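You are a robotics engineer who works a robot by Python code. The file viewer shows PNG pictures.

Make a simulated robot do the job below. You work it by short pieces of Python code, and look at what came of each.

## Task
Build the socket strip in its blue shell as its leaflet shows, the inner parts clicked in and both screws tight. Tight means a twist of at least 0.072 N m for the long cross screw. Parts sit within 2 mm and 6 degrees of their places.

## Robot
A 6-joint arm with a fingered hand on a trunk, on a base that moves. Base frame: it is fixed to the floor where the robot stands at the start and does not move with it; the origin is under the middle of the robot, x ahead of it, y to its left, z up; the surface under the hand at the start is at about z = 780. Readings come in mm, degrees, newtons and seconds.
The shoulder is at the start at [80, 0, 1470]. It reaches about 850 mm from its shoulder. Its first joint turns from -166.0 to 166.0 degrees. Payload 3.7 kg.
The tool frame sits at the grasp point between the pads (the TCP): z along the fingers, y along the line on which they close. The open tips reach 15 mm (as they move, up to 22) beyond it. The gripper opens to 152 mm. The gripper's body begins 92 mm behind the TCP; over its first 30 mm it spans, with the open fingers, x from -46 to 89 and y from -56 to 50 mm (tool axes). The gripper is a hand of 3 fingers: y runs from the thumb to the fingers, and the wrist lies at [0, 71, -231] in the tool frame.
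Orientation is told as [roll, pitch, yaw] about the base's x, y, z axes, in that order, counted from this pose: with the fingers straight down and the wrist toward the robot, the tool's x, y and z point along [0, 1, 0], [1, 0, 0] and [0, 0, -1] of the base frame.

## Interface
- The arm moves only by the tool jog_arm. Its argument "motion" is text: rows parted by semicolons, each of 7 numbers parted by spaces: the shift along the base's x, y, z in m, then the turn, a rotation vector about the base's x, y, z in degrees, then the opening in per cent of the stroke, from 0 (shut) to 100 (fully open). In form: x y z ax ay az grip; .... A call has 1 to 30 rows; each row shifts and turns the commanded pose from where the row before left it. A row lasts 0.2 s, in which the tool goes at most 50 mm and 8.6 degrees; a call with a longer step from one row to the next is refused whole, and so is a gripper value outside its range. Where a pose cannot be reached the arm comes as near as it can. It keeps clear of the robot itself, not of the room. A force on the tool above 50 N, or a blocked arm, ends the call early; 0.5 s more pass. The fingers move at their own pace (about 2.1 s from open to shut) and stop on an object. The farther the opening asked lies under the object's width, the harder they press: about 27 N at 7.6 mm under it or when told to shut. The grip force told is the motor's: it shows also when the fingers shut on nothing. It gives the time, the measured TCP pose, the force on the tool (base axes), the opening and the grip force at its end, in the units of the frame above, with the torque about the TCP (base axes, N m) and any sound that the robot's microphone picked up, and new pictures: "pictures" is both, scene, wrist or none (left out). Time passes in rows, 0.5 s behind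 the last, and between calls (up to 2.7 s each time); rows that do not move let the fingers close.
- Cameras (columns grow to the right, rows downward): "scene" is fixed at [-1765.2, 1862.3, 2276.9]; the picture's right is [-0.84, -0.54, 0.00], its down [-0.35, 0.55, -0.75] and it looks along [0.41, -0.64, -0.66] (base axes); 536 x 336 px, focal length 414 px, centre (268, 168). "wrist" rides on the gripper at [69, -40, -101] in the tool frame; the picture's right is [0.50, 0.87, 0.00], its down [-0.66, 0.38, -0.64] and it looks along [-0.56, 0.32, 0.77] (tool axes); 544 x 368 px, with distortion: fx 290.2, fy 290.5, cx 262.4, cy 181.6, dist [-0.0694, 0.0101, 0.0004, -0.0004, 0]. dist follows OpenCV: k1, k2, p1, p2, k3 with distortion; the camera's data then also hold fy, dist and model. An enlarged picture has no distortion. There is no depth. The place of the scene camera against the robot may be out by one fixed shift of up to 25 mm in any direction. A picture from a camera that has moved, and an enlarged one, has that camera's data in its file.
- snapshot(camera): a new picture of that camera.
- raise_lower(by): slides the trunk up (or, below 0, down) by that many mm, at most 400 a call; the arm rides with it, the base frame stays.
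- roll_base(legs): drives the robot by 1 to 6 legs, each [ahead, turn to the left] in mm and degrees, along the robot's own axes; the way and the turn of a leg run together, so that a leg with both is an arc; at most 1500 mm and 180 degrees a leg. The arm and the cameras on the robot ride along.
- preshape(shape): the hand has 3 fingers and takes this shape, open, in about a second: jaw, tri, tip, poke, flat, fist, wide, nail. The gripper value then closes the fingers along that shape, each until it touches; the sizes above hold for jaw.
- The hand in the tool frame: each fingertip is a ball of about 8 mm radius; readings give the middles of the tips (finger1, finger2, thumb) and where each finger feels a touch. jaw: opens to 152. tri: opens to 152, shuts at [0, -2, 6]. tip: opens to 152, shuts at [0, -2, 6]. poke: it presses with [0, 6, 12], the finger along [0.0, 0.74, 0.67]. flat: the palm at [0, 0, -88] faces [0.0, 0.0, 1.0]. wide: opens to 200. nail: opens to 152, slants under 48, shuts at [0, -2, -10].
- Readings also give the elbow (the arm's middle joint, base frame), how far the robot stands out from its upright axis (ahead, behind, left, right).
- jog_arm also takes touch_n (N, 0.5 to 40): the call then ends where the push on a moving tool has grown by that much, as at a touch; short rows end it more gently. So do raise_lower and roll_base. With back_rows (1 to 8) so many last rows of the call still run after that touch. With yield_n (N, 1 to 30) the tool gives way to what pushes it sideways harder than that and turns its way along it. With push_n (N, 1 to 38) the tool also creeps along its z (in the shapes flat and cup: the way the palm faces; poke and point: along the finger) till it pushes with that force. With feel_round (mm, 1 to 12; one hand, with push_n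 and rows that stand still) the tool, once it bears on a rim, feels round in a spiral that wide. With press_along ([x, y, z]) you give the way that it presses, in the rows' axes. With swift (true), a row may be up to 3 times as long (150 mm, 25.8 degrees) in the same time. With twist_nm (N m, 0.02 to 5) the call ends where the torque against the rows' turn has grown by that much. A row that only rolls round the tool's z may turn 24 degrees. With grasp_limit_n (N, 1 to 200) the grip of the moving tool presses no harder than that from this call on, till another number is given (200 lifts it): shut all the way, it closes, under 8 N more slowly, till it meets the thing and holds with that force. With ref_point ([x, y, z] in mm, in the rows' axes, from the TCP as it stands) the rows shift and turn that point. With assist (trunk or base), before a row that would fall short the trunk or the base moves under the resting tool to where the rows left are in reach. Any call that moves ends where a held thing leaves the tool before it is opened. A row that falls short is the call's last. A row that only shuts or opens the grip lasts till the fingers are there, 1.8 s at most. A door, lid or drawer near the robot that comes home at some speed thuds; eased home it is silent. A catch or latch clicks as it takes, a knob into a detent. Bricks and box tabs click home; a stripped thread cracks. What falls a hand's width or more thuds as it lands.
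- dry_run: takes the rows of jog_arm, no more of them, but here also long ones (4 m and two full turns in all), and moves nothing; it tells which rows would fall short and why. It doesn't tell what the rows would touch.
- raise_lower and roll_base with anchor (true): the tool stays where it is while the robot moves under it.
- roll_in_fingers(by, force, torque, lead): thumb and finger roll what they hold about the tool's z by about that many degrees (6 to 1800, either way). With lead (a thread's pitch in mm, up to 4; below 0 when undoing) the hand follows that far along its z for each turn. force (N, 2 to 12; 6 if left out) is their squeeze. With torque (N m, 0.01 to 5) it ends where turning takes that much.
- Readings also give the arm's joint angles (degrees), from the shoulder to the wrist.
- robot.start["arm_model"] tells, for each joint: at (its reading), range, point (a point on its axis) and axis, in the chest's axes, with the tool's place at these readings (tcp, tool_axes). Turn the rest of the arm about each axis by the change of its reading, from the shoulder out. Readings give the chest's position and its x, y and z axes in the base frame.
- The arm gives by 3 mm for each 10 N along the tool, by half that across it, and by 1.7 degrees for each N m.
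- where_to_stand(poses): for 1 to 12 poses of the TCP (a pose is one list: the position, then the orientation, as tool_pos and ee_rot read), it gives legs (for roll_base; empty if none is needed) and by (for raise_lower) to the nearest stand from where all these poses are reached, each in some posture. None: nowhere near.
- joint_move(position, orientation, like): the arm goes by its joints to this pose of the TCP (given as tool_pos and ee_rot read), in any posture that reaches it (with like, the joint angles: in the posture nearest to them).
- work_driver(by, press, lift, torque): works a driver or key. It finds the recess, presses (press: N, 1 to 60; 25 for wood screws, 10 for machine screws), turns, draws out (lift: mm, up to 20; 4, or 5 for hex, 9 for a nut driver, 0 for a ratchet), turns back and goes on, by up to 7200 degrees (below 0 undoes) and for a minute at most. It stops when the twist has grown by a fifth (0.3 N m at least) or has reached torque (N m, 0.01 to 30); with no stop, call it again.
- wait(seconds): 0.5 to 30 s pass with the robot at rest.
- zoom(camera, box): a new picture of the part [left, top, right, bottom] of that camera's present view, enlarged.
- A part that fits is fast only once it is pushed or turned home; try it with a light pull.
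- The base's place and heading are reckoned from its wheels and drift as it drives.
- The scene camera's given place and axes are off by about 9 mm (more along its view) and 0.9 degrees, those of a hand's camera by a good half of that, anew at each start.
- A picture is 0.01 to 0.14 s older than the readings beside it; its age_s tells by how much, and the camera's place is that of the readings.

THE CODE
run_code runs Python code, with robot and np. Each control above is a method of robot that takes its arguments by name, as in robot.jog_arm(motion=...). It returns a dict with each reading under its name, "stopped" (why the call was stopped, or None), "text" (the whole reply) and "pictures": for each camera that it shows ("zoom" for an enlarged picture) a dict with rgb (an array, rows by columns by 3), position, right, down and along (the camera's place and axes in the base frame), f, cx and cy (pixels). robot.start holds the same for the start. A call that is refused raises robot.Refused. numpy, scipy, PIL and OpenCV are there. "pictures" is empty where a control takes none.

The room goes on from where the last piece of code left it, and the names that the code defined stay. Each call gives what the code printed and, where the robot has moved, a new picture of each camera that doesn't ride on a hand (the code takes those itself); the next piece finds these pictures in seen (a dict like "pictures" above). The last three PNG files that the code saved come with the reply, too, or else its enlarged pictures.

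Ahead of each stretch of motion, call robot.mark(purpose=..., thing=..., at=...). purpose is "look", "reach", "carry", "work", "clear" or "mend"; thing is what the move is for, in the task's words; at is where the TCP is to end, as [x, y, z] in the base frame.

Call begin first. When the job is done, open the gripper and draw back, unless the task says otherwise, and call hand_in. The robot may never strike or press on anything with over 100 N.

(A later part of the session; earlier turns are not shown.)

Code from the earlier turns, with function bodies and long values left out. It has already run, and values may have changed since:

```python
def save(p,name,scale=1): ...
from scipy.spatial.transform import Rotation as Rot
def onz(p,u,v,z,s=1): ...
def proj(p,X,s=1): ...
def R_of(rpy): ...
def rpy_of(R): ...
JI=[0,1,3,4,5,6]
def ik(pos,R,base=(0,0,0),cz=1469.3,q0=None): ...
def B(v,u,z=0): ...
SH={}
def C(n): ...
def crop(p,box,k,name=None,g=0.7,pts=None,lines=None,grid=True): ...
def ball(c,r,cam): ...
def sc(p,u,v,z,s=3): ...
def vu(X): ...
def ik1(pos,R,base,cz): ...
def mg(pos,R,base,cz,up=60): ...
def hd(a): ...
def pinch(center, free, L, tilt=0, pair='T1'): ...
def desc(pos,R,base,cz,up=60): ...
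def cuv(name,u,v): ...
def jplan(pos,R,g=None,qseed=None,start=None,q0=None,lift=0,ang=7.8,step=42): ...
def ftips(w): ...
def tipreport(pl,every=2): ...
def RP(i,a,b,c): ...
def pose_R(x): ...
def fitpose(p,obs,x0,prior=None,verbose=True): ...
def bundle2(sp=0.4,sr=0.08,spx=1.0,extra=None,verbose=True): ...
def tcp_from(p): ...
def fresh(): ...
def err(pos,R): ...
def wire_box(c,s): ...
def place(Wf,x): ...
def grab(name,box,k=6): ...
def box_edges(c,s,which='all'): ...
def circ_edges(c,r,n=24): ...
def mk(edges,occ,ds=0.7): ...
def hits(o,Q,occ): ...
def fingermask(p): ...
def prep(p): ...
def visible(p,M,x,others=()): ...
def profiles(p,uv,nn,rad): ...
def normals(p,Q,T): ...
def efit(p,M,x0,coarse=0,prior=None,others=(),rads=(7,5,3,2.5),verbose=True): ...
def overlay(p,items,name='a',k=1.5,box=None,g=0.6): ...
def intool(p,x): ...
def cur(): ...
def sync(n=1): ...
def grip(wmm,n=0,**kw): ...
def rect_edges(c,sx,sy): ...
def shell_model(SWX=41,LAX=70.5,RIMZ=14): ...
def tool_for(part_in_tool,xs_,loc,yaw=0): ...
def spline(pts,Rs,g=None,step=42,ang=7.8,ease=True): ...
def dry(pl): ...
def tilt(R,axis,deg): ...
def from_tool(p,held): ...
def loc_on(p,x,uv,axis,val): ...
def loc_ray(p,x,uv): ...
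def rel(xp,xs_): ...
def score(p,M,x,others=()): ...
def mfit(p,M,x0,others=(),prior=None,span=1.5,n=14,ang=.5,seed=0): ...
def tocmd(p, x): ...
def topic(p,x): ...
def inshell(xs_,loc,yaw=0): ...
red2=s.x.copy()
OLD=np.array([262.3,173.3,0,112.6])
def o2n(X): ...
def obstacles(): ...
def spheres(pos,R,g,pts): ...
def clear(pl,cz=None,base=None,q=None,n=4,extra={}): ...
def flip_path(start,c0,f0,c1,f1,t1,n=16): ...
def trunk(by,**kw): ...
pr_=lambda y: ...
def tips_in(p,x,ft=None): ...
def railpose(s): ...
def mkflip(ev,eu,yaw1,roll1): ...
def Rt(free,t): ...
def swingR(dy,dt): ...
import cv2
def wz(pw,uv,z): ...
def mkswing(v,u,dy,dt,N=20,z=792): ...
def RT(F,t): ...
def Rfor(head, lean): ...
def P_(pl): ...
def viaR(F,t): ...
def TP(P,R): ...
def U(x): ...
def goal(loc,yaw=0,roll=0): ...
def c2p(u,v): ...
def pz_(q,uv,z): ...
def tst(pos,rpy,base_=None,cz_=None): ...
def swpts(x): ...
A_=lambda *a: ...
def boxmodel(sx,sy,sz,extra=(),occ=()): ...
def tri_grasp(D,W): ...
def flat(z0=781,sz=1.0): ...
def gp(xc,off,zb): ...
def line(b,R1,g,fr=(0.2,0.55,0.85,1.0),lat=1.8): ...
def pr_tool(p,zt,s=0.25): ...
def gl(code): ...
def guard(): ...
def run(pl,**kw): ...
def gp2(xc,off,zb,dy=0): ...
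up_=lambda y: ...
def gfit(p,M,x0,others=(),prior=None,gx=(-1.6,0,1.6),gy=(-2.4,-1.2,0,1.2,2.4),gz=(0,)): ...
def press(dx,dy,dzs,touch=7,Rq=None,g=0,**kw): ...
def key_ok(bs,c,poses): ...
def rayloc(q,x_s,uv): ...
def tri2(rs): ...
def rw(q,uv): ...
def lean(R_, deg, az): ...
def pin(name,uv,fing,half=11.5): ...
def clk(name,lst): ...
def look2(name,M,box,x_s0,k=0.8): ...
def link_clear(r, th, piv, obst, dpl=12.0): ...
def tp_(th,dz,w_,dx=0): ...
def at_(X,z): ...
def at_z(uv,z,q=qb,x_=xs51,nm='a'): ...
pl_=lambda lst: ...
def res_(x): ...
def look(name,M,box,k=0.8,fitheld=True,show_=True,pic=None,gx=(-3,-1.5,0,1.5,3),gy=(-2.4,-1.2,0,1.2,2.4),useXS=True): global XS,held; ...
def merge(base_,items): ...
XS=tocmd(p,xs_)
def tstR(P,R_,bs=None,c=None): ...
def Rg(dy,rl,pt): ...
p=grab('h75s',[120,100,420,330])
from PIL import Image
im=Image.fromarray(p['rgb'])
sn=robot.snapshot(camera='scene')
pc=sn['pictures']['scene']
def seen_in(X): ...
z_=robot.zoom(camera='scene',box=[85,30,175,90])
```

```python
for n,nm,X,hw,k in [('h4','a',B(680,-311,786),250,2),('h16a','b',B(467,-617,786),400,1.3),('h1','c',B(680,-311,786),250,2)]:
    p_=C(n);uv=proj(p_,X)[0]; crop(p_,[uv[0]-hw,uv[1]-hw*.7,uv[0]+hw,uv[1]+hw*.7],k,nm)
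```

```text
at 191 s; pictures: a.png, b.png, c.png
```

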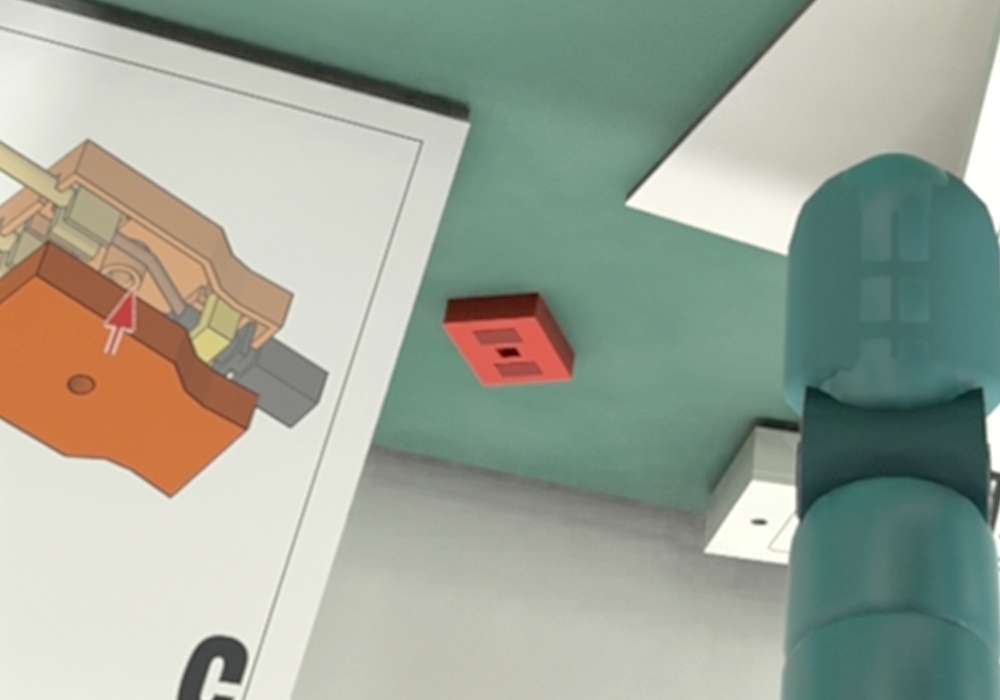

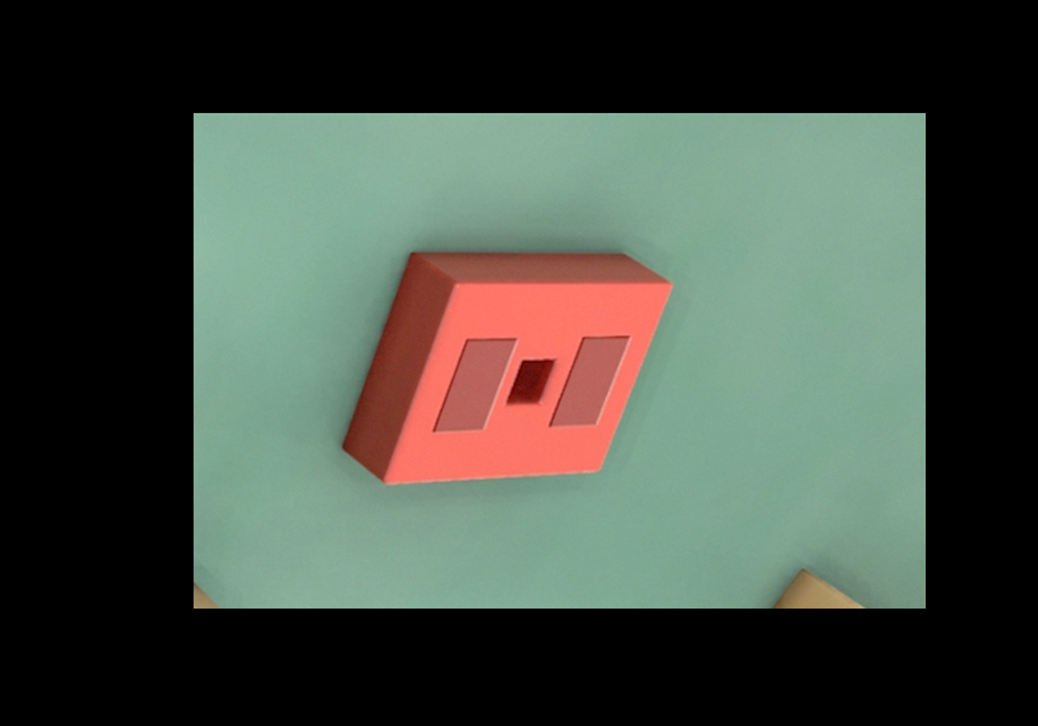

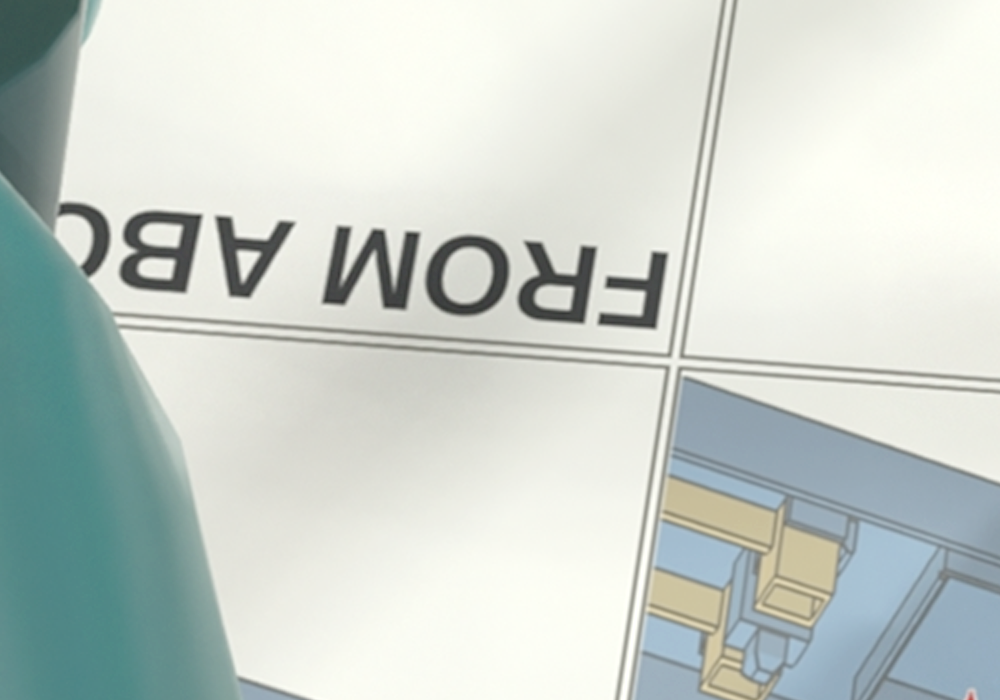

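```python
print(OLD,XS)
p_=C('h4')
cs=[onz(p_,*cuv('a',*c),789.5) for c in [(444,323),(539,318),(574,380),(484,386)]]
cs=[np.array(o2n(c)) for c in cs]
for i in range(4):
    d=cs[(i+1)%4]-cs[i]; print(vu(cs[i]),np.linalg.norm(d).round(1),np.degrees(np.arctan2(d[1],d[0])).round(1))
red3=np.mean(cs,0); print(red3,vu(red3), red2)
for nm,c,z_ in [('leaf2 BL',(468,120),786),('foot',(627,203),783),('cover top corner',(705,552),803),('cover top2',(758,480),803),('cover bot',(754,427),783),('wall',(375,445),781),('wall',(705,515),781)]:
    X=np.array(o2n(onz(p_,*cuv('a',*c),z_))); print(nm,vu(X))
for k,(a,e1,e2,l1,l2) in obstacles().items():
    print(k,[vu(a+e1*i*l1+e2*j*l2).round().tolist() for i,j in((0,0),(1,0),(1,1),(0,1))])
save(p_,'a.png',0.7)
```

```text
[262.3 173.3   0.  112.6] [260.26 176.71 793.94 113.37   0.     0.  ]
[ 669.95 -322.68  789.5 ] 25.8 147.8
[ 654.94 -301.64  789.5 ] 35.2 59.3
[ 683.03 -280.45  789.5 ] 26.0 -30.2
[ 698.86 -301.07  789.5 ] 36.1 -120.9
[740.48 -22.14 789.5 ] [ 676.7  -301.46  789.5 ] [ 667.17 -393.67  -42.78   35.87   25.68    7.61]
leaf2 BL [ 582.16 -347.73  786.  ]
foot [ 601.54 -300.01  783.  ]
cover top corner [ 741.89 -211.86  803.  ]
cover top2 [ 687.56 -220.37  803.  ]
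cover bot [ 697.11 -218.29  783.  ]
wall [ 769.5  -312.16  781.  ]
wall [ 766.28 -202.46  781.  ]
leaf1 [[428.0, 121.0, 786.0], [406.0, -298.0, 786.0], [568.0, -307.0, 1035.0], [590.0, 113.0, 1035.0]]
leaf2 [[576.0, -355.0, 786.0], [613.0, -773.0, 786.0], [775.0, -759.0, 1035.0], [738.0, -341.0, 1035.0]]
wall [[750.0, 733.0, 700.0], [785.0, -1267.0, 700.0], [785.0, -1267.0, 1700.0], [750.0, 733.0, 1700.0]]
at 191 s; pictures: a.png
```

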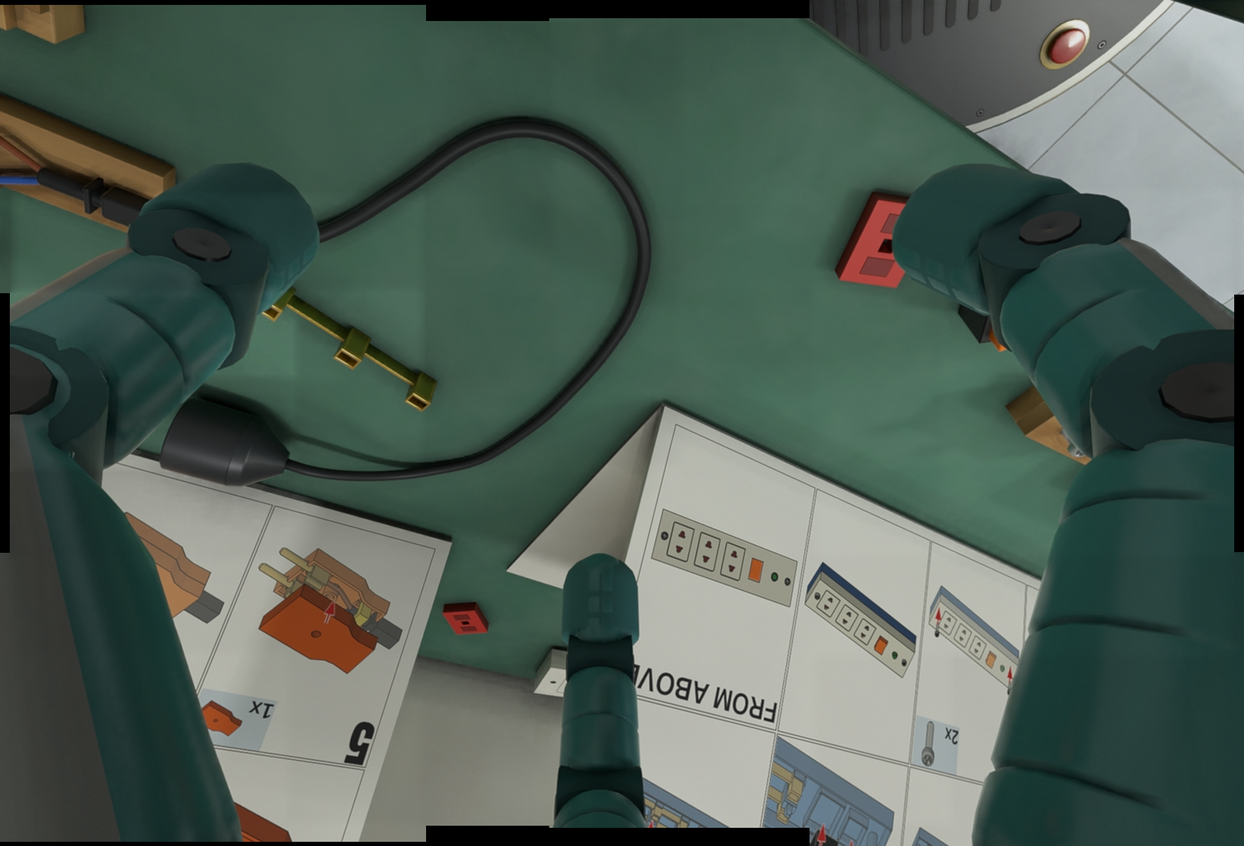

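```python
def montage(names,w=400,cols=4,fn_='a.png'):
    ims=[]
    for n in names:
        im=Image.fromarray(SH[n]['rgb']); im.thumbnail((w,int(w*.75))); bg=Image.new('RGB',(w,int(w*.75))); bg.paste(im,(0,0))
        a=np.array(bg); cv2.putText(a,n+' '+str(np.round(SH[n]['rpy']).astype(int))+' %d'%SH[n]['tp'][2],(4,16),0,.5,(255,255,0),1); ims.append(a)
    while len(ims)%cols: ims.append(np.zeros_like(ims[0]))
    Image.fromarray(np.vstack([np.hstack(ims[i:i+cols]) for i in range(0,len(ims),cols)])).save(fn_)
montage(['h%ds'%i for i in range(6,22)],fn_='a.png'); montage(['h%ds'%i for i in range(22,38)],fn_='b.png'); montage(['h%ds'%i for i in range(60,76)],fn_='c.png')
```

```text
at 191 s; pictures: a.png, b.png, c.png
```

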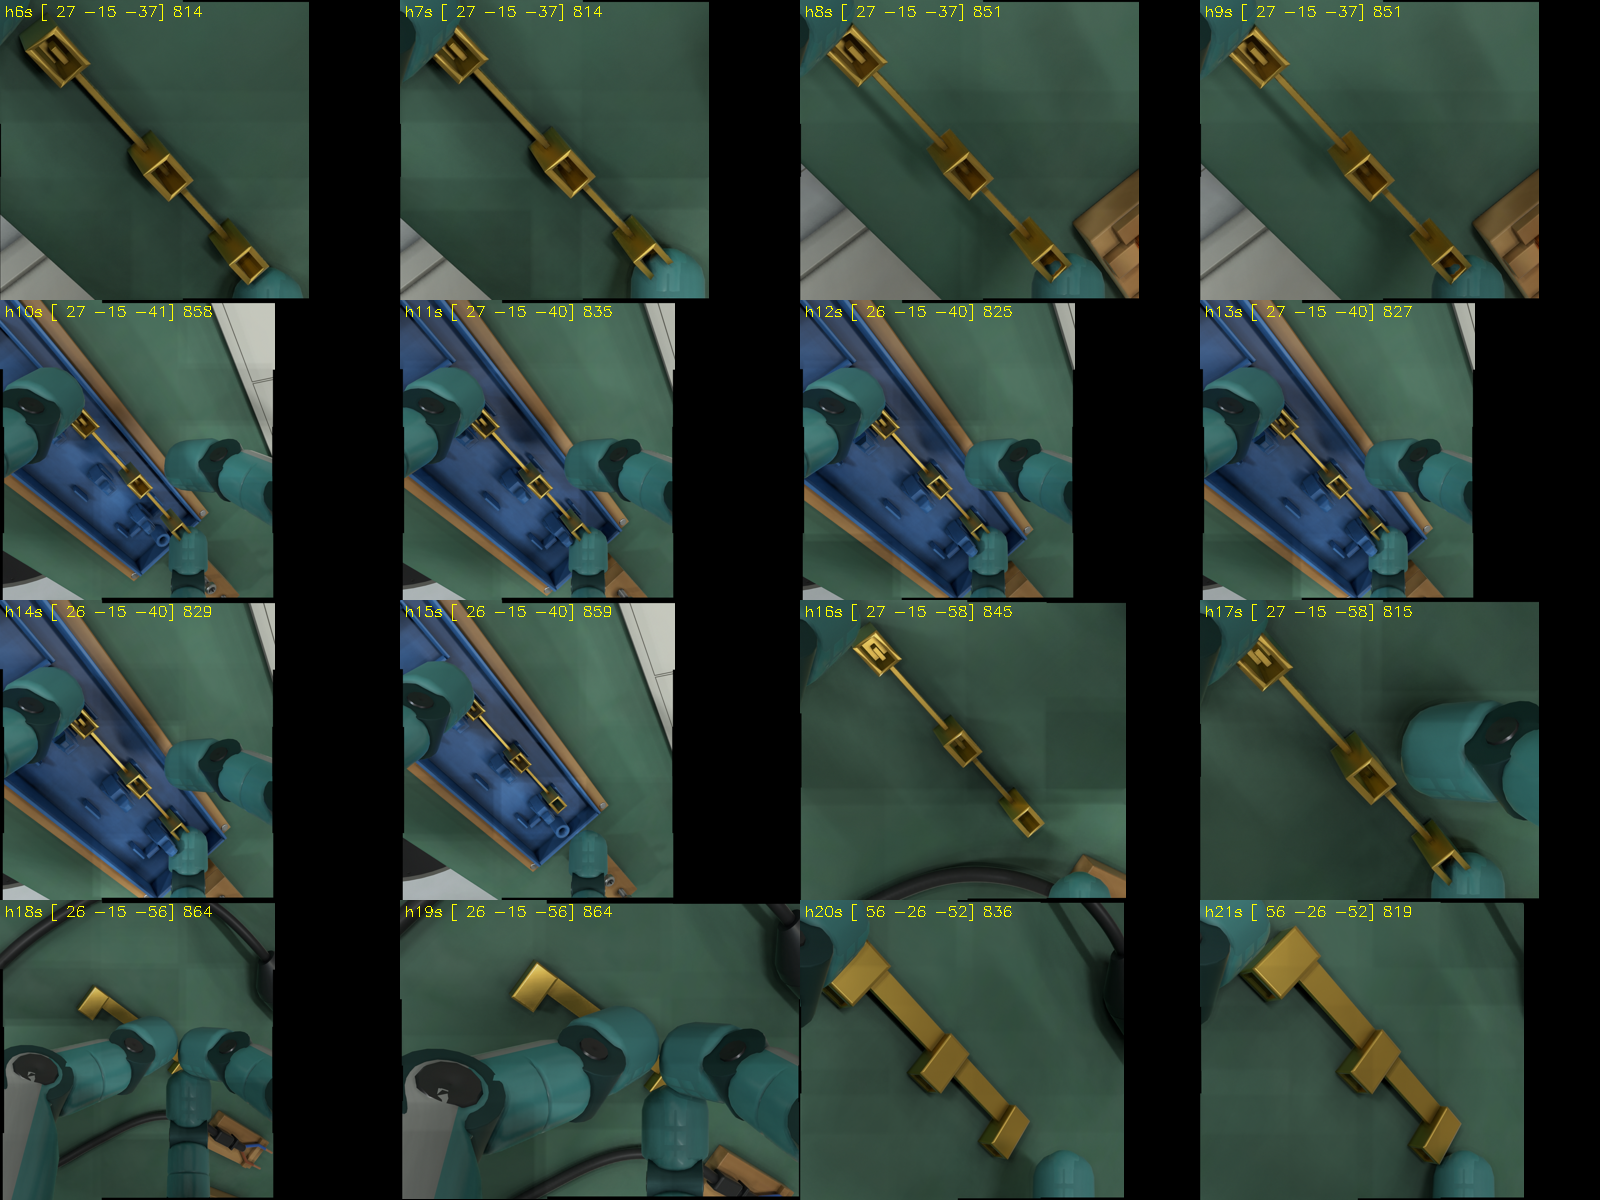

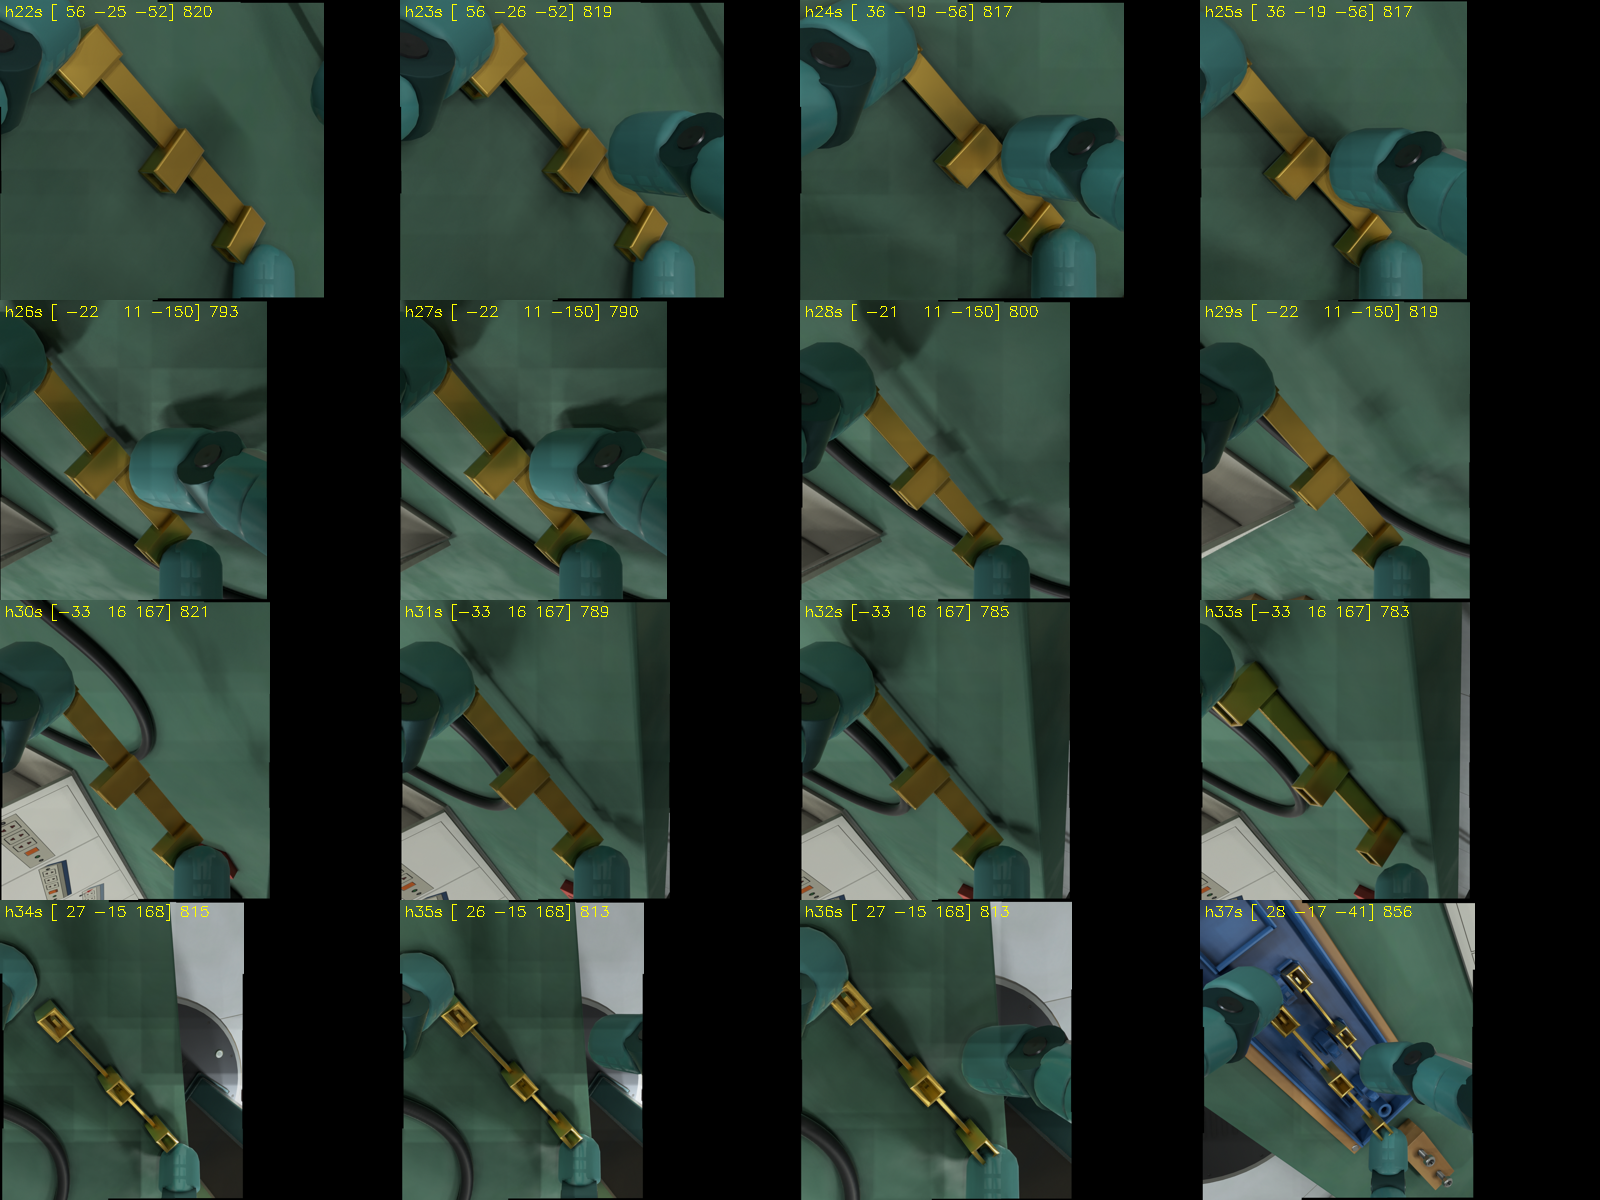

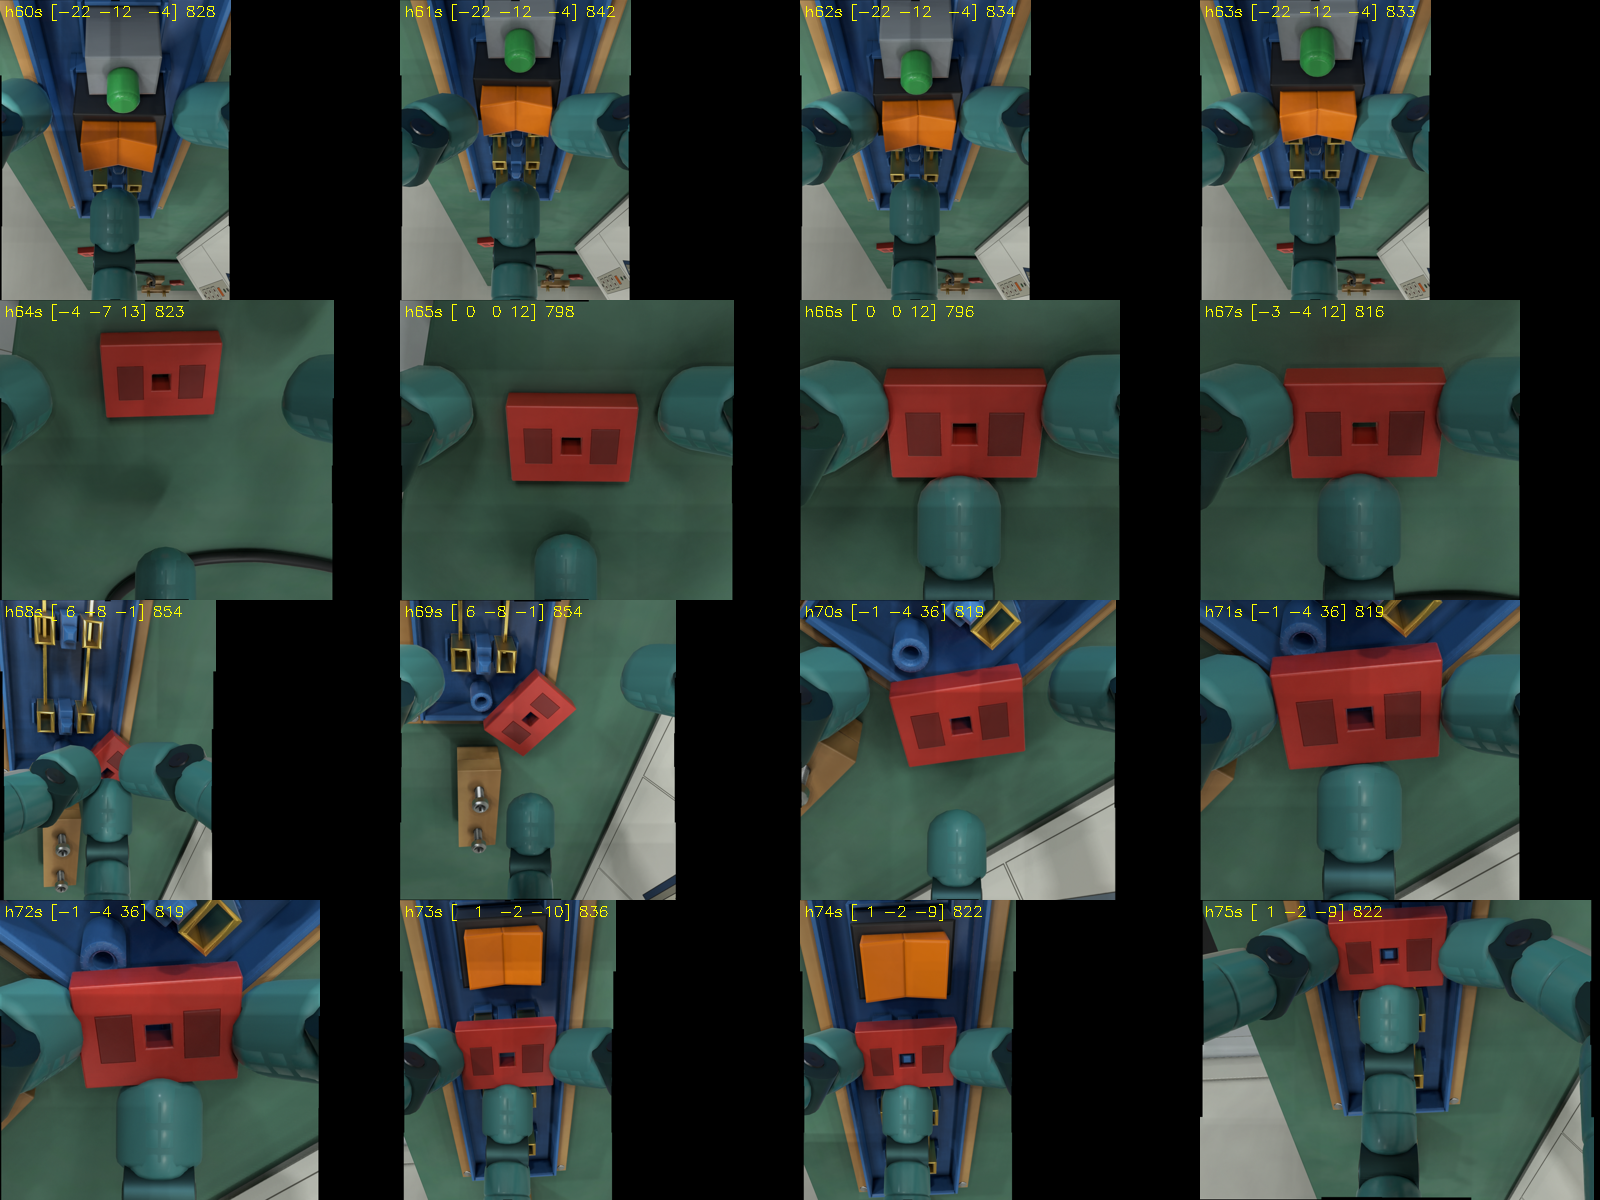

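```python
import time
HB=22.3
def stand(v,u,h=0): P=B(v,u); return (P[0],P[1],HB+h)
def ikb(pos,R,base,cz,alt=False):
    wr=pos+R@np.array([0,71,-231]); sh=np.array(base[:2])+80*hd(base[2])[:2]; az=np.degrees(np.arctan2(wr[1]-sh[1],wr[0]-sh[0]));phi=(rpy_of(R)[2]-az+180)%360-180
    a1=np.clip(-((az-base[2]+180)%360-180),-160,160)
    seed=[a1,15,0,70,-35*np.sin(np.radians(phi)),-75,np.clip(-phi*.9,-170,170)]
    if alt: seed=[a1,15,0,70,0,30,np.clip(((180-phi+180)%360-180),-170,170)]
    return ik(pos,R,base,cz,seed)
OB_=obstacles()
def clr(pos,R,g,pts,OB=None):
    best=(1e9,)
    for nm,c_,rr in spheres(pos,R,g,pts):
        for on,(a,e1,e2,l1,l2) in (OB or OB_).items():
            d=c_-a;cl=np.linalg.norm(d-e1*np.clip(d@e1,0,l1)-e2*np.clip(d@e2,0,l2))-rr
            if cl<best[0]:best=(round(float(cl)),nm,on)
    return best
TZ_=781.5
r3=np.r_[red3[:2],TZ_+14.7]; r2=np.r_[red2[:2],TZ_+14.7]
print('hand-only clearance at shutter 3')
for fr_ in (149.3,-30.7):
    for pr_n in ('T1','T2','FF'):
        print(fr_,pr_n,[(t,clr(*pinch(r3,fr_,27,t,pr_n),36,None)) for t in (15,20,25)])
print('across the width')
for fr_ in (59.3,-120.7):
    for pr_n in ('T1','T2','FF'):
        print(fr_,pr_n,[(t,clr(*pinch(r3,fr_,17,t,pr_n),30,None)) for t in (15,20,25)])
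print('shutter 2')
for fr_ in (47.2,-132.8):
    for pr_n in ('T1','T2','FF'):
        print(fr_,pr_n,[(t,clr(*pinch(r2,fr_,27,t,pr_n),36,None)) for t in (20,25)])
```

```text
hand-only clearance at shutter 3
149.3 T1 [(15, (-21, 'neck', 'leaf2')), (20, (-36, 'neck', 'leaf2')), (25, (-38, 'neck', 'leaf2'))]
149.3 T2 [(15, (-15, 'wrist', 'wall')), (20, (-28, 'wrist', 'wall')), (25, (-40, 'wrist', 'wall'))]
149.3 FF [(15, (-31, 'wrist', 'leaf2')), (20, (-37, 'wrist', 'wall')), (25, (-47, 'wrist', 'wall'))]
-30.7 T1 [(15, (2, 'wrist', 'wall')), (20, (15, 'wrist', 'wall')), (25, (26, 'palm', 'leaf2'))]
-30.7 T2 [(15, (-1, 'cam', 'wall')), (20, (-10, 'wrist', 'leaf1')), (25, (-24, 'wrist', 'leaf1'))]
-30.7 FF [(15, (-8, 'wrist', 'leaf1')), (20, (-11, 'wrist', 'leaf1')), (25, (-14, 'wrist', 'leaf1'))]
across the width
59.3 T1 [(15, (-19, 'palm', 'leaf2')), (20, (-24, 'palm', 'leaf2')), (25, (-28, 'palm', 'leaf2'))]
59.3 T2 [(15, (-19, 'palm', 'leaf2')), (20, (-24, 'palm', 'leaf2')), (25, (-28, 'palm', 'leaf2'))]
59.3 FF [(15, (-19, 'palm', 'leaf2')), (20, (-24, 'palm', 'leaf2')), (25, (-28, 'palm', 'leaf2'))]
-120.7 T1 [(15, (-38, 'wrist', 'leaf2')), (20, (-33, 'wrist', 'leaf2')), (25, (-41, 'wrist', 'wall'))]
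-120.7 T2 [(15, (11, 'f1m', 'leaf2')), (20, (13, 'palm', 'wall')), (25, (5, 'palm', 'wall'))]
-120.7 FF [(15, (-42, 'wrist', 'wall')), (20, (-33, 'fl', 'wall')), (25, (-39, 'fl', 'wall'))]
shutter 2
47.2 T1 [(20, (84, 'f2', 'leaf2')), (25, (86, 'f2', 'leaf2'))]
47.2 T2 [(20, (84, 'f1', 'leaf2')), (25, (86, 'f1', 'leaf2'))]
47.2 FF [(20, (84, 'th', 'leaf2')), (25, (86, 'th', 'leaf2'))]
-132.8 T1 [(20, (57, 'cam', 'leaf2')), (25, (47, 'cam', 'leaf2'))]
-132.8 T2 [(20, (89, 'thm', 'leaf2')), (25, (84, 'thm', 'leaf2'))]
-132.8 FF [(20, (71, 'wrist', 'leaf2')), (25, (51, 'wrist', 'leaf2'))]
at 191 s; pictures: none, as the robot has not moved
```

```python
Rs=pose_R(XS)
def shp(l): return XS[:3]+pose_R(XS)@np.array(l,float)
def covpose(c,head,single,off=12,leanw=0):
    # single finger points along heading 'head' from the axis
    yaw=head+{'th':180,'f1':-60,'f2':60}[single]; R=R_of([0,0,yaw])
    ctr=np.array(c,float)-hd(head)*off
    R=Rot.from_rotvec(hd(120.6)*np.radians(-leanw)).as_matrix()@R
    return ctr-R@A_(0,0,6),R
PS={'s2a':pinch(r2,-132.8,27,25,'T1'),'s2b':pinch(r2,47.2,27,25,'T1'),'s3':pinch(r3,-30.7,27,25,'T1'),
    'p2':pinch(shp([-32,0,32]),-66.7,27,25,'T1'),'p3':pinch(shp([-70,0,32]),-66.7,27,25,'T1')}
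cc=B(703,-125,794)
for nm,(h_,s_) in {'cA':(30.6,'f2'),'cB':(210.6,'f1')}.items():
    for lw in (0,5,10):
        P,R=covpose(cc,h_,s_,leanw=lw); print(nm,lw,vu(P+R@A_(0,71,-231)).round(),clr(P,R,58,None))
    PS[nm]=covpose(cc,h_,s_,leanw=8); PS[nm+'p']=covpose(shp([0,0,23]),h_-7.3,s_)
t0=time.time()
for st in [(240,-330,0),(240,-250,0),(200,-250,-20),(240,-400,0)]:
    for cz_t in (1478,1420):
        b_=stand(*st); print(st,cz_t)
        for n,(P,R) in PS.items():
            q,e,pts=ikb(P,R,b_,cz_t); print('   ',n,q[JI].round().astype(int).tolist(),round(e,1),clr(P,R,36 if n[0]!='c' else 58,pts))
print(time.time()-t0)
```

```text
cA 0 [ 717.  -61. 1031.] (-2, 'wrist', 'wall')
cA 5 [ 697.  -64. 1033.] (2, 'f2k', 'wall')
cA 10 [ 676.  -67. 1034.] (5, 'f2k', 'wall')
cB 0 [ 671.  -68. 1031.] (-2, 'palm', 'wall')
cB 5 [ 651.  -71. 1027.] (3, 'thk', 'wall')
cB 10 [ 631.  -73. 1021.] (4, 'wrist', 'leaf1')
(240, -330, 0) 1478
    s2a [55, 25, 38, 4, -96, 47] 0.0 (47, 'cam', 'leaf2')
    s2b [74, -2, 76, 11, -42, -157] 0.0 (86, 'f2', 'leaf2')
    s3 [-17, 24, 39, -13, -95, 20] 0.0 (25, 'fore4', 'leaf1')
    p2 [-83, 29, 37, 34, -76, 109] 0.0 (82, 'f1k', 'leaf1')
    p3 [-82, 19, 55, 33, -83, 112] 0.0 (80, 'f1k', 'leaf1')
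    cA [-36, 39, 14, -24, -78, -20] 18.6 (4, 'f2k', 'wall')
    cAp [-89, 41, 14, 17, -89, 22] 11.1 (74, 'f2', 'leaf1')
    cB [-39, 36, 14, -55, -58, -53] 4.0 (-2, 'fore5', 'leaf1')
    cBp [-94, 41, 14, -17, -89, -21] 11.3 (73, 'th', 'leaf1')
(240, -330, 0) 1420
    s2a [55, 18, 63, 4, -115, 49] 0.0 (47, 'cam', 'leaf2')
    s2b [74, -5, 93, 9, -55, -155] 0.0 (86, 'f2', 'leaf2')
    s3 [-17, 17, 64, -14, -112, 15] 0.0 (-10, 'fore3', 'leaf1')
    p2 [-83, 23, 62, 33, -92, 119] 0.0 (82, 'f1k', 'leaf1')
    p3 [-83, 15, 74, 33, -96, 121] 0.0 (80, 'f1k', 'leaf1')
    cA [-36, 33, 38, -24, -99, -28] 0.0 (4, 'f2k', 'wall')
    cAp [-89, 32, 45, 19, -112, 29] 0.0 (74, 'f2', 'leaf1')
    cB [-39, 23, 54, -46, -76, -75] 0.0 (-22, 'fore4', 'leaf1')
    cBp [-94, 32, 44, -18, -112, -28] 0.0 (73, 'th', 'leaf1')
(240, -250, 0) 1478
    s2a [61, 39, 14, 1, -82, 40] 22.9 (47, 'cam', 'leaf2')
    s2b [78, 13, 58, 15, -38, -164] 0.0 (86, 'f2', 'leaf2')
    s3 [-5, 20, 47, -19, -95, 9] 0.0 (18, 'fore4', 'leaf1')
    p2 [-82, 10, 68, 33, -87, 114] 0.0 (82, 'f1k', 'leaf1')
    p3 [-81, 3, 77, 33, -89, 114] 0.0 (80, 'f1k', 'leaf1')
    cA [-27, 32, 26, -28, -83, -29] 0.0 (4, 'f2k', 'wall')
    cAp [-88, 18, 56, 18, -109, 28] 0.0 (74, 'f2', 'leaf1')
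    cB [-29, 19, 46, -50, -61, -73] 0.0 (-13, 'fore5', 'leaf1')
    cBp [-95, 18, 55, -17, -109, -26] 0.0 (73, 'th', 'leaf1')
(240, -250, 0) 1420
    s2a [60, 37, 30, 1, -100, 42] 0.0 (47, 'cam', 'leaf2')
    s2b [78, 9, 77, 11, -53, -159] 0.0 (86, 'f2', 'leaf2')
    s3 [-5, 14, 69, -20, -110, 3] 0.0 (-12, 'fore3', 'leaf1')
    p2 [-82, 8, 84, 33, -99, 122] 0.0 (82, 'f1k', 'leaf1')
    p3 [-81, 1, 92, 33, -101, 121] 0.0 (80, 'f1k', 'leaf1')
    cA [-27, 22, 58, -28, -103, -40] 0.0 (-3, 'fore3', 'leaf1')
    cAp [-89, 13, 71, 20, -115, 34] 28.8 (74, 'f2', 'leaf1')
    cB [-29, 13, 69, -45, -73, -86] 0.0 (-24, 'fore4', 'leaf1')
    cBp [-94, 13, 70, -19, -115, -32] 30.8 (73, 'th', 'leaf1')
(200, -250, -20) 1478
    s2a [34, 39, 14, 5, -82, 45] 23.4 (47, 'cam', 'leaf2')
    s2b [49, 10, 62, 7, -38, -151] 0.0 (86, 'f2', 'leaf2')
    s3 [-28, 37, 14, -18, -80, 16] 4.8 (26, 'palm', 'leaf2')
    p2 [-96, 18, 57, 32, -87, 107] 0.0 (82, 'f1k', 'leaf1')
    p3 [-94, 10, 68, 31, -91, 108] 0.0 (80, 'f1k', 'leaf1')
    cA [-47, 39, 14, -28, -75, -26] 24.4 (4, 'f2k', 'wall')
    cAp [-102, 25, 42, 14, -105, 20] 0.0 (74, 'f2', 'leaf1')
    cB [-49, 36, 14, -59, -51, -57] 8.2 (-6, 'fore5', 'leaf1')
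    cBp [-109, 24, 45, -21, -103, -31] 0.0 (73, 'th', 'leaf1')
(200, -250, -20) 1420
    s2a [34, 38, 28, 4, -99, 48] 0.0 (47, 'cam', 'leaf2')
    s2b [49, 6, 80, 5, -52, -149] 0.0 (86, 'f2', 'leaf2')
    s3 [-28, 25, 53, -18, -106, 8] 0.0 (0, 'fore3', 'leaf1')
    p2 [-96, 14, 75, 32, -100, 115] 0.0 (82, 'f1k', 'leaf1')
    p3 [-94, 8, 84, 32, -103, 115] 0.0 (80, 'f1k', 'leaf1')
    cA [-47, 37, 29, -27, -92, -33] 0.0 (4, 'f2k', 'wall')
    cAp [-103, 24, 55, 15, -115, 25] 23.8 (74, 'f2', 'leaf1')
    cB [-49, 25, 51, -46, -68, -81] 0.0 (-19, 'fore5', 'leaf1')
    cBp [-108, 20, 63, -23, -115, -37] 13.6 (73, 'th', 'leaf1')
(240, -400, 0) 1478
    s2a [48, 11, 60, 8, -104, 55] 0.0 (47, 'cam', 'leaf2')
    s2b [69, -13, 87, 6, -40, -150] 0.0 (86, 'f2', 'leaf2')
    s3 [-26, 37, 14, -8, -83, 30] 1.2 (26, 'palm', 'leaf2')
    p2 [-84, 43, 14, 37, -63, 101] 26.2 (82, 'f1k', 'leaf1')
    p3 [-84, 41, 14, 37, -65, 101] 7.1 (80, 'f1k', 'leaf1')
    cA [-42, 41, 14, -20, -77, -16] 41.8 (4, 'f2k', 'wall')
    cAp [-89, 44, 14, 17, -84, 22] 47.6 (74, 'f2', 'leaf1')
    cB [-45, 38, 14, -52, -58, -50] 29.2 (0, 'fore5', 'leaf1')
    cBp [-94, 44, 14, -17, -84, -21] 47.8 (73, 'th', 'leaf1')
(240, -400, 0) 1420
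    s2a [47, 7, 77, 8, -115, 58] 11.8 (47, 'cam', 'leaf2')
    s2b [69, -16, 102, 5, -53, -148] 0.0 (86, 'f2', 'leaf2')
    s3 [-26, 23, 55, -9, -111, 26] 0.0 (-2, 'fore3', 'leaf1')
    p2 [-84, 48, 14, 35, -72, 106] 1.9 (82, 'f1k', 'leaf1')
    p3 [-84, 31, 48, 33, -87, 116] 0.0 (80, 'f1k', 'leaf1')
    cA [-42, 46, 14, -20, -87, -18] 14.3 (4, 'f2k', 'wall')
    cAp [-89, 49, 14, 17, -93, 24] 22.9 (74, 'f2', 'leaf1')
    cB [-46, 39, 23, -48, -70, -60] 0.0 (-6, 'fore5', 'leaf1')
    cBp [-94, 49, 14, -17, -94, -23] 23.0 (73, 'th', 'leaf1')
4.446231126785278
at 191 s; pictures: none, as the robot has not moved
```

```python
for st in [(265,-300,0),(265,-280,0),(260,-280,-10)]:
    for cz_t in (1478,1460):
        b_=stand(*st); print(st,cz_t)
        for n,(P,R) in PS.items():
            if n in('s2b','cB','cBp'): continue
            out=[]
            for dz in (0,50,110):
                q,e,pts=ikb(P+[0,0,dz],R,b_,cz_t); out.append((q[JI].round().astype(int).tolist(),round(float(e),1),clr(P+[0,0,dz],R,36 if n[0]!='c' else 58,pts)))
            print('   ',n,*out)
```

```text
(265, -300, 0) 1478
    s2a ([60, 29, 29, 1, -92, 42], 0.0, (47, 'cam', 'leaf2')) ([60, 21, 57, 1, -111, 43], 0.0, (74, 'cam', 'leaf2')) ([59, 21, 62, 0, -115, 47], 39.1, (107, 'cam', 'leaf2'))
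    s3 ([-13, 16, 53, -15, -99, 15], 0.0, (16, 'fore4', 'leaf1')) ([-13, 11, 71, -16, -112, 12], 0.0, (19, 'f2m', 'leaf2')) ([-13, 6, 87, -19, -115, 8], 34.5, (0, 'f2m', 'leaf2'))
    p2 ([-86, 20, 53, 34, -80, 115], 0.0, (82, 'f1k', 'leaf1')) ([-86, 17, 70, 33, -92, 123], 0.0, (110, 'f1k', 'leaf1')) ([-86, 16, 84, 34, -103, 130], 0.0, (143, 'f1k', 'leaf1'))
    p3 ([-86, 12, 65, 34, -84, 117], 0.0, (80, 'f1k', 'leaf1')) ([-86, 10, 80, 33, -94, 124], 0.0, (108, 'f1k', 'leaf1')) ([-86, 9, 93, 35, -105, 131], 0.0, (140, 'f1', 'leaf1'))
    cA ([-35, 35, 19, -24, -83, -22], 0.0, (4, 'f2k', 'wall')) ([-35, 23, 54, -25, -104, -31], 0.0, (4, 'f2k', 'wall')) ([-34, 20, 71, -27, -115, -39], 9.4, (4, 'f2k', 'wall'))
    cAp ([-92, 33, 29, 19, -97, 27], 0.0, (74, 'f2', 'leaf1')) ([-92, 25, 55, 21, -114, 34], 0.0, (100, 'f2', 'leaf1')) ([-92, 37, 38, 22, -115, 35], 46.1, (133, 'f2', 'leaf1'))
(265, -300, 0) 1460
    s2a ([60, 25, 42, 1, -101, 43], 0.0, (47, 'cam', 'leaf2')) ([60, 20, 61, 1, -115, 43], 4.0, (74, 'cam', 'leaf2')) ([58, 21, 64, 0, -115, 48], 53.9, (107, 'cam', 'leaf2'))
    s3 ([-13, 14, 61, -15, -104, 14], 0.0, (6, 'fore3', 'leaf1')) ([-13, 10, 76, -17, -115, 11], 5.3, (19, 'f2m', 'leaf2')) ([-13, 3, 92, -20, -115, 7], 45.8, (0, 'f2m', 'leaf2'))
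    p2 ([-86, 19, 60, 34, -85, 118], 0.0, (82, 'f1k', 'leaf1')) ([-86, 16, 75, 34, -95, 125], 0.0, (110, 'f1k', 'leaf1')) ([-86, 16, 88, 35, -106, 132], 0.0, (143, 'f1k', 'leaf1'))
    p3 ([-86, 11, 71, 33, -88, 120], 0.0, (80, 'f1k', 'leaf1')) ([-86, 9, 84, 34, -98, 126], 0.0, (108, 'f1k', 'leaf1')) ([-86, 10, 97, 35, -108, 134], 0.0, (140, 'f1', 'leaf1'))
    cA ([-35, 28, 38, -24, -94, -27], 0.0, (4, 'f2k', 'wall')) ([-35, 22, 60, -25, -108, -34], 0.0, (4, 'f2k', 'wall')) ([-34, 19, 75, -28, -115, -41], 22.3, (4, 'f2k', 'wall'))
    cAp ([-92, 28, 42, 20, -105, 30], 0.0, (74, 'f2', 'leaf1')) ([-92, 25, 56, 22, -115, 35], 13.0, (100, 'f2', 'leaf1')) ([-92, 45, 24, 21, -115, 33], 55.9, (133, 'f2', 'leaf1'))
(265, -280, 0) 1478
    s2a ([62, 37, 14, 0, -84, 41], 4.4, (47, 'cam', 'leaf2')) ([61, 25, 49, 0, -109, 41], 0.0, (74, 'cam', 'leaf2')) ([60, 27, 54, 0, -115, 44], 30.9, (107, 'cam', 'leaf2'))
    s3 ([-10, 15, 55, -17, -99, 12], 0.0, (14, 'fore4', 'leaf1')) ([-10, 11, 72, -18, -112, 8], 0.0, (19, 'f2m', 'leaf2')) ([-10, 5, 88, -20, -115, 4], 31.6, (0, 'f2m', 'leaf2'))
    p2 ([-86, 16, 60, 34, -83, 116], 0.0, (82, 'f1k', 'leaf1')) ([-86, 13, 75, 33, -93, 123], 0.0, (110, 'f1k', 'leaf1')) ([-86, 12, 89, 35, -104, 131], 0.0, (143, 'f1k', 'leaf1'))
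    p3 ([-86, 8, 71, 33, -86, 118], 0.0, (80, 'f1k', 'leaf1')) ([-86, 6, 85, 34, -95, 124], 0.0, (108, 'f1k', 'leaf1')) ([-86, 6, 98, 35, -106, 132], 0.0, (140, 'f1', 'leaf1'))
    cA ([-32, 28, 32, -25, -88, -26], 0.0, (4, 'f2k', 'wall')) ([-32, 21, 58, -26, -104, -34], 0.0, (4, 'f2k', 'wall')) ([-32, 17, 75, -28, -115, -42], 9.1, (4, 'f2k', 'wall'))
    cAp ([-92, 25, 43, 20, -103, 29], 0.0, (74, 'f2', 'leaf1')) ([-92, 21, 61, 22, -115, 35], 7.1, (100, 'f2', 'leaf1')) ([-94, 15, 76, 24, -115, 43], 54.9, (133, 'f2', 'leaf1'))
(265, -280, 0) 1460
    s2a ([61, 31, 31, 0, -96, 41], 0.0, (47, 'cam', 'leaf2')) ([61, 24, 56, 0, -114, 41], 0.0, (74, 'cam', 'leaf2')) ([60, 33, 45, 0, -115, 46], 44.7, (107, 'cam', 'leaf2'))
    s3 ([-10, 13, 62, -17, -104, 11], 0.0, (5, 'fore3', 'leaf1')) ([-10, 10, 77, -18, -115, 7], 3.0, (19, 'f2m', 'leaf2')) ([-9, 3, 93, -21, -115, 3], 42.5, (0, 'f2m', 'leaf2'))
    p2 ([-86, 14, 66, 33, -87, 119], 0.0, (82, 'f1k', 'leaf1')) ([-86, 13, 80, 34, -97, 126], 0.0, (110, 'f1k', 'leaf1')) ([-86, 13, 93, 35, -107, 133], 0.0, (143, 'f1k', 'leaf1'))
    p3 ([-86, 7, 76, 33, -89, 120], 0.0, (80, 'f1k', 'leaf1')) ([-86, 6, 89, 34, -99, 126], 0.0, (108, 'f1k', 'leaf1')) ([-86, 6, 101, 36, -109, 134], 0.0, (140, 'f1', 'leaf1'))
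    cA ([-32, 24, 44, -25, -95, -30], 0.0, (4, 'f2k', 'wall')) ([-32, 19, 64, -27, -109, -36], 0.0, (4, 'f2k', 'wall')) ([-31, 16, 79, -29, -115, -44], 21.4, (4, 'f2k', 'wall'))
    cAp ([-92, 23, 51, 20, -109, 32], 0.0, (74, 'f2', 'leaf1')) ([-93, 21, 63, 22, -115, 37], 22.0, (100, 'f2', 'leaf1')) ([-95, 12, 84, 25, -115, 45], 67.3, (133, 'f2', 'leaf1'))
(260, -280, -10) 1478
    s2a ([50, 37, 14, 1, -84, 43], 0.1, (47, 'cam', 'leaf2')) ([50, 23, 53, 1, -110, 43], 0.0, (74, 'cam', 'leaf2')) ([49, 24, 57, 1, -115, 47], 35.3, (107, 'cam', 'leaf2'))
    s3 ([-22, 17, 52, -16, -98, 14], 0.0, (16, 'fore4', 'leaf1')) ([-22, 12, 70, -17, -112, 10], 0.0, (19, 'f2m', 'leaf2')) ([-22, 7, 86, -19, -115, 7], 32.6, (0, 'f2m', 'leaf2'))
    p2 ([-95, 19, 55, 34, -82, 115], 0.0, (82, 'f1k', 'leaf1')) ([-95, 16, 71, 33, -93, 122], 0.0, (110, 'f1k', 'leaf1')) ([-95, 15, 86, 34, -104, 130], 0.0, (143, 'f1k', 'leaf1'))
    p3 ([-95, 11, 67, 33, -85, 116], 0.0, (80, 'f1k', 'leaf1')) ([-95, 9, 81, 33, -95, 123], 0.0, (108, 'f1k', 'leaf1')) ([-95, 8, 95, 35, -106, 131], 0.0, (140, 'f1', 'leaf1'))
    cA ([-43, 37, 14, -25, -80, -21], 0.4, (4, 'f2k', 'wall')) ([-43, 24, 53, -25, -103, -32], 0.0, (4, 'f2k', 'wall')) ([-43, 20, 71, -28, -115, -40], 6.8, (4, 'f2k', 'wall'))
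    cAp ([-101, 30, 34, 19, -100, 27], 0.0, (74, 'f2', 'leaf1')) ([-101, 24, 57, 21, -115, 33], 2.1, (100, 'f2', 'leaf1')) ([-102, 38, 35, 21, -115, 34], 50.3, (133, 'f2', 'leaf1'))
(260, -280, -10) 1460
    s2a ([50, 28, 37, 1, -99, 43], 0.0, (47, 'cam', 'leaf2')) ([50, 22, 60, 1, -115, 43], 0.5, (74, 'cam', 'leaf2')) ([48, 31, 47, 1, -115, 48], 49.6, (107, 'cam', 'leaf2'))
    s3 ([-22, 15, 59, -16, -104, 13], 0.0, (7, 'fore3', 'leaf1')) ([-22, 11, 75, -17, -115, 9], 3.1, (19, 'f2m', 'leaf2')) ([-22, 5, 91, -20, -115, 5], 44.0, (0, 'f2m', 'leaf2'))
    p2 ([-95, 17, 62, 33, -86, 118], 0.0, (82, 'f1k', 'leaf1')) ([-95, 15, 76, 34, -96, 124], 0.0, (110, 'f1k', 'leaf1')) ([-95, 15, 89, 35, -107, 132], 0.0, (143, 'f1k', 'leaf1'))
    p3 ([-95, 10, 73, 33, -89, 119], 0.0, (80, 'f1k', 'leaf1')) ([-95, 8, 86, 34, -99, 125], 0.0, (108, 'f1k', 'leaf1')) ([-95, 9, 98, 36, -109, 133], 0.0, (140, 'f1', 'leaf1'))
    cA ([-43, 28, 37, -25, -93, -28], 0.0, (4, 'f2k', 'wall')) ([-43, 22, 59, -26, -108, -35], 0.0, (4, 'f2k', 'wall')) ([-43, 19, 75, -28, -115, -42], 19.7, (4, 'f2k', 'wall'))
    cAp ([-101, 26, 45, 20, -107, 30], 0.0, (74, 'f2', 'leaf1')) ([-102, 24, 57, 21, -115, 35], 17.0, (100, 'f2', 'leaf1')) ([-103, 18, 75, 24, -115, 43], 65.3, (133, 'f2', 'leaf1'))
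at 191 s; pictures: none, as the robot has not moved
```

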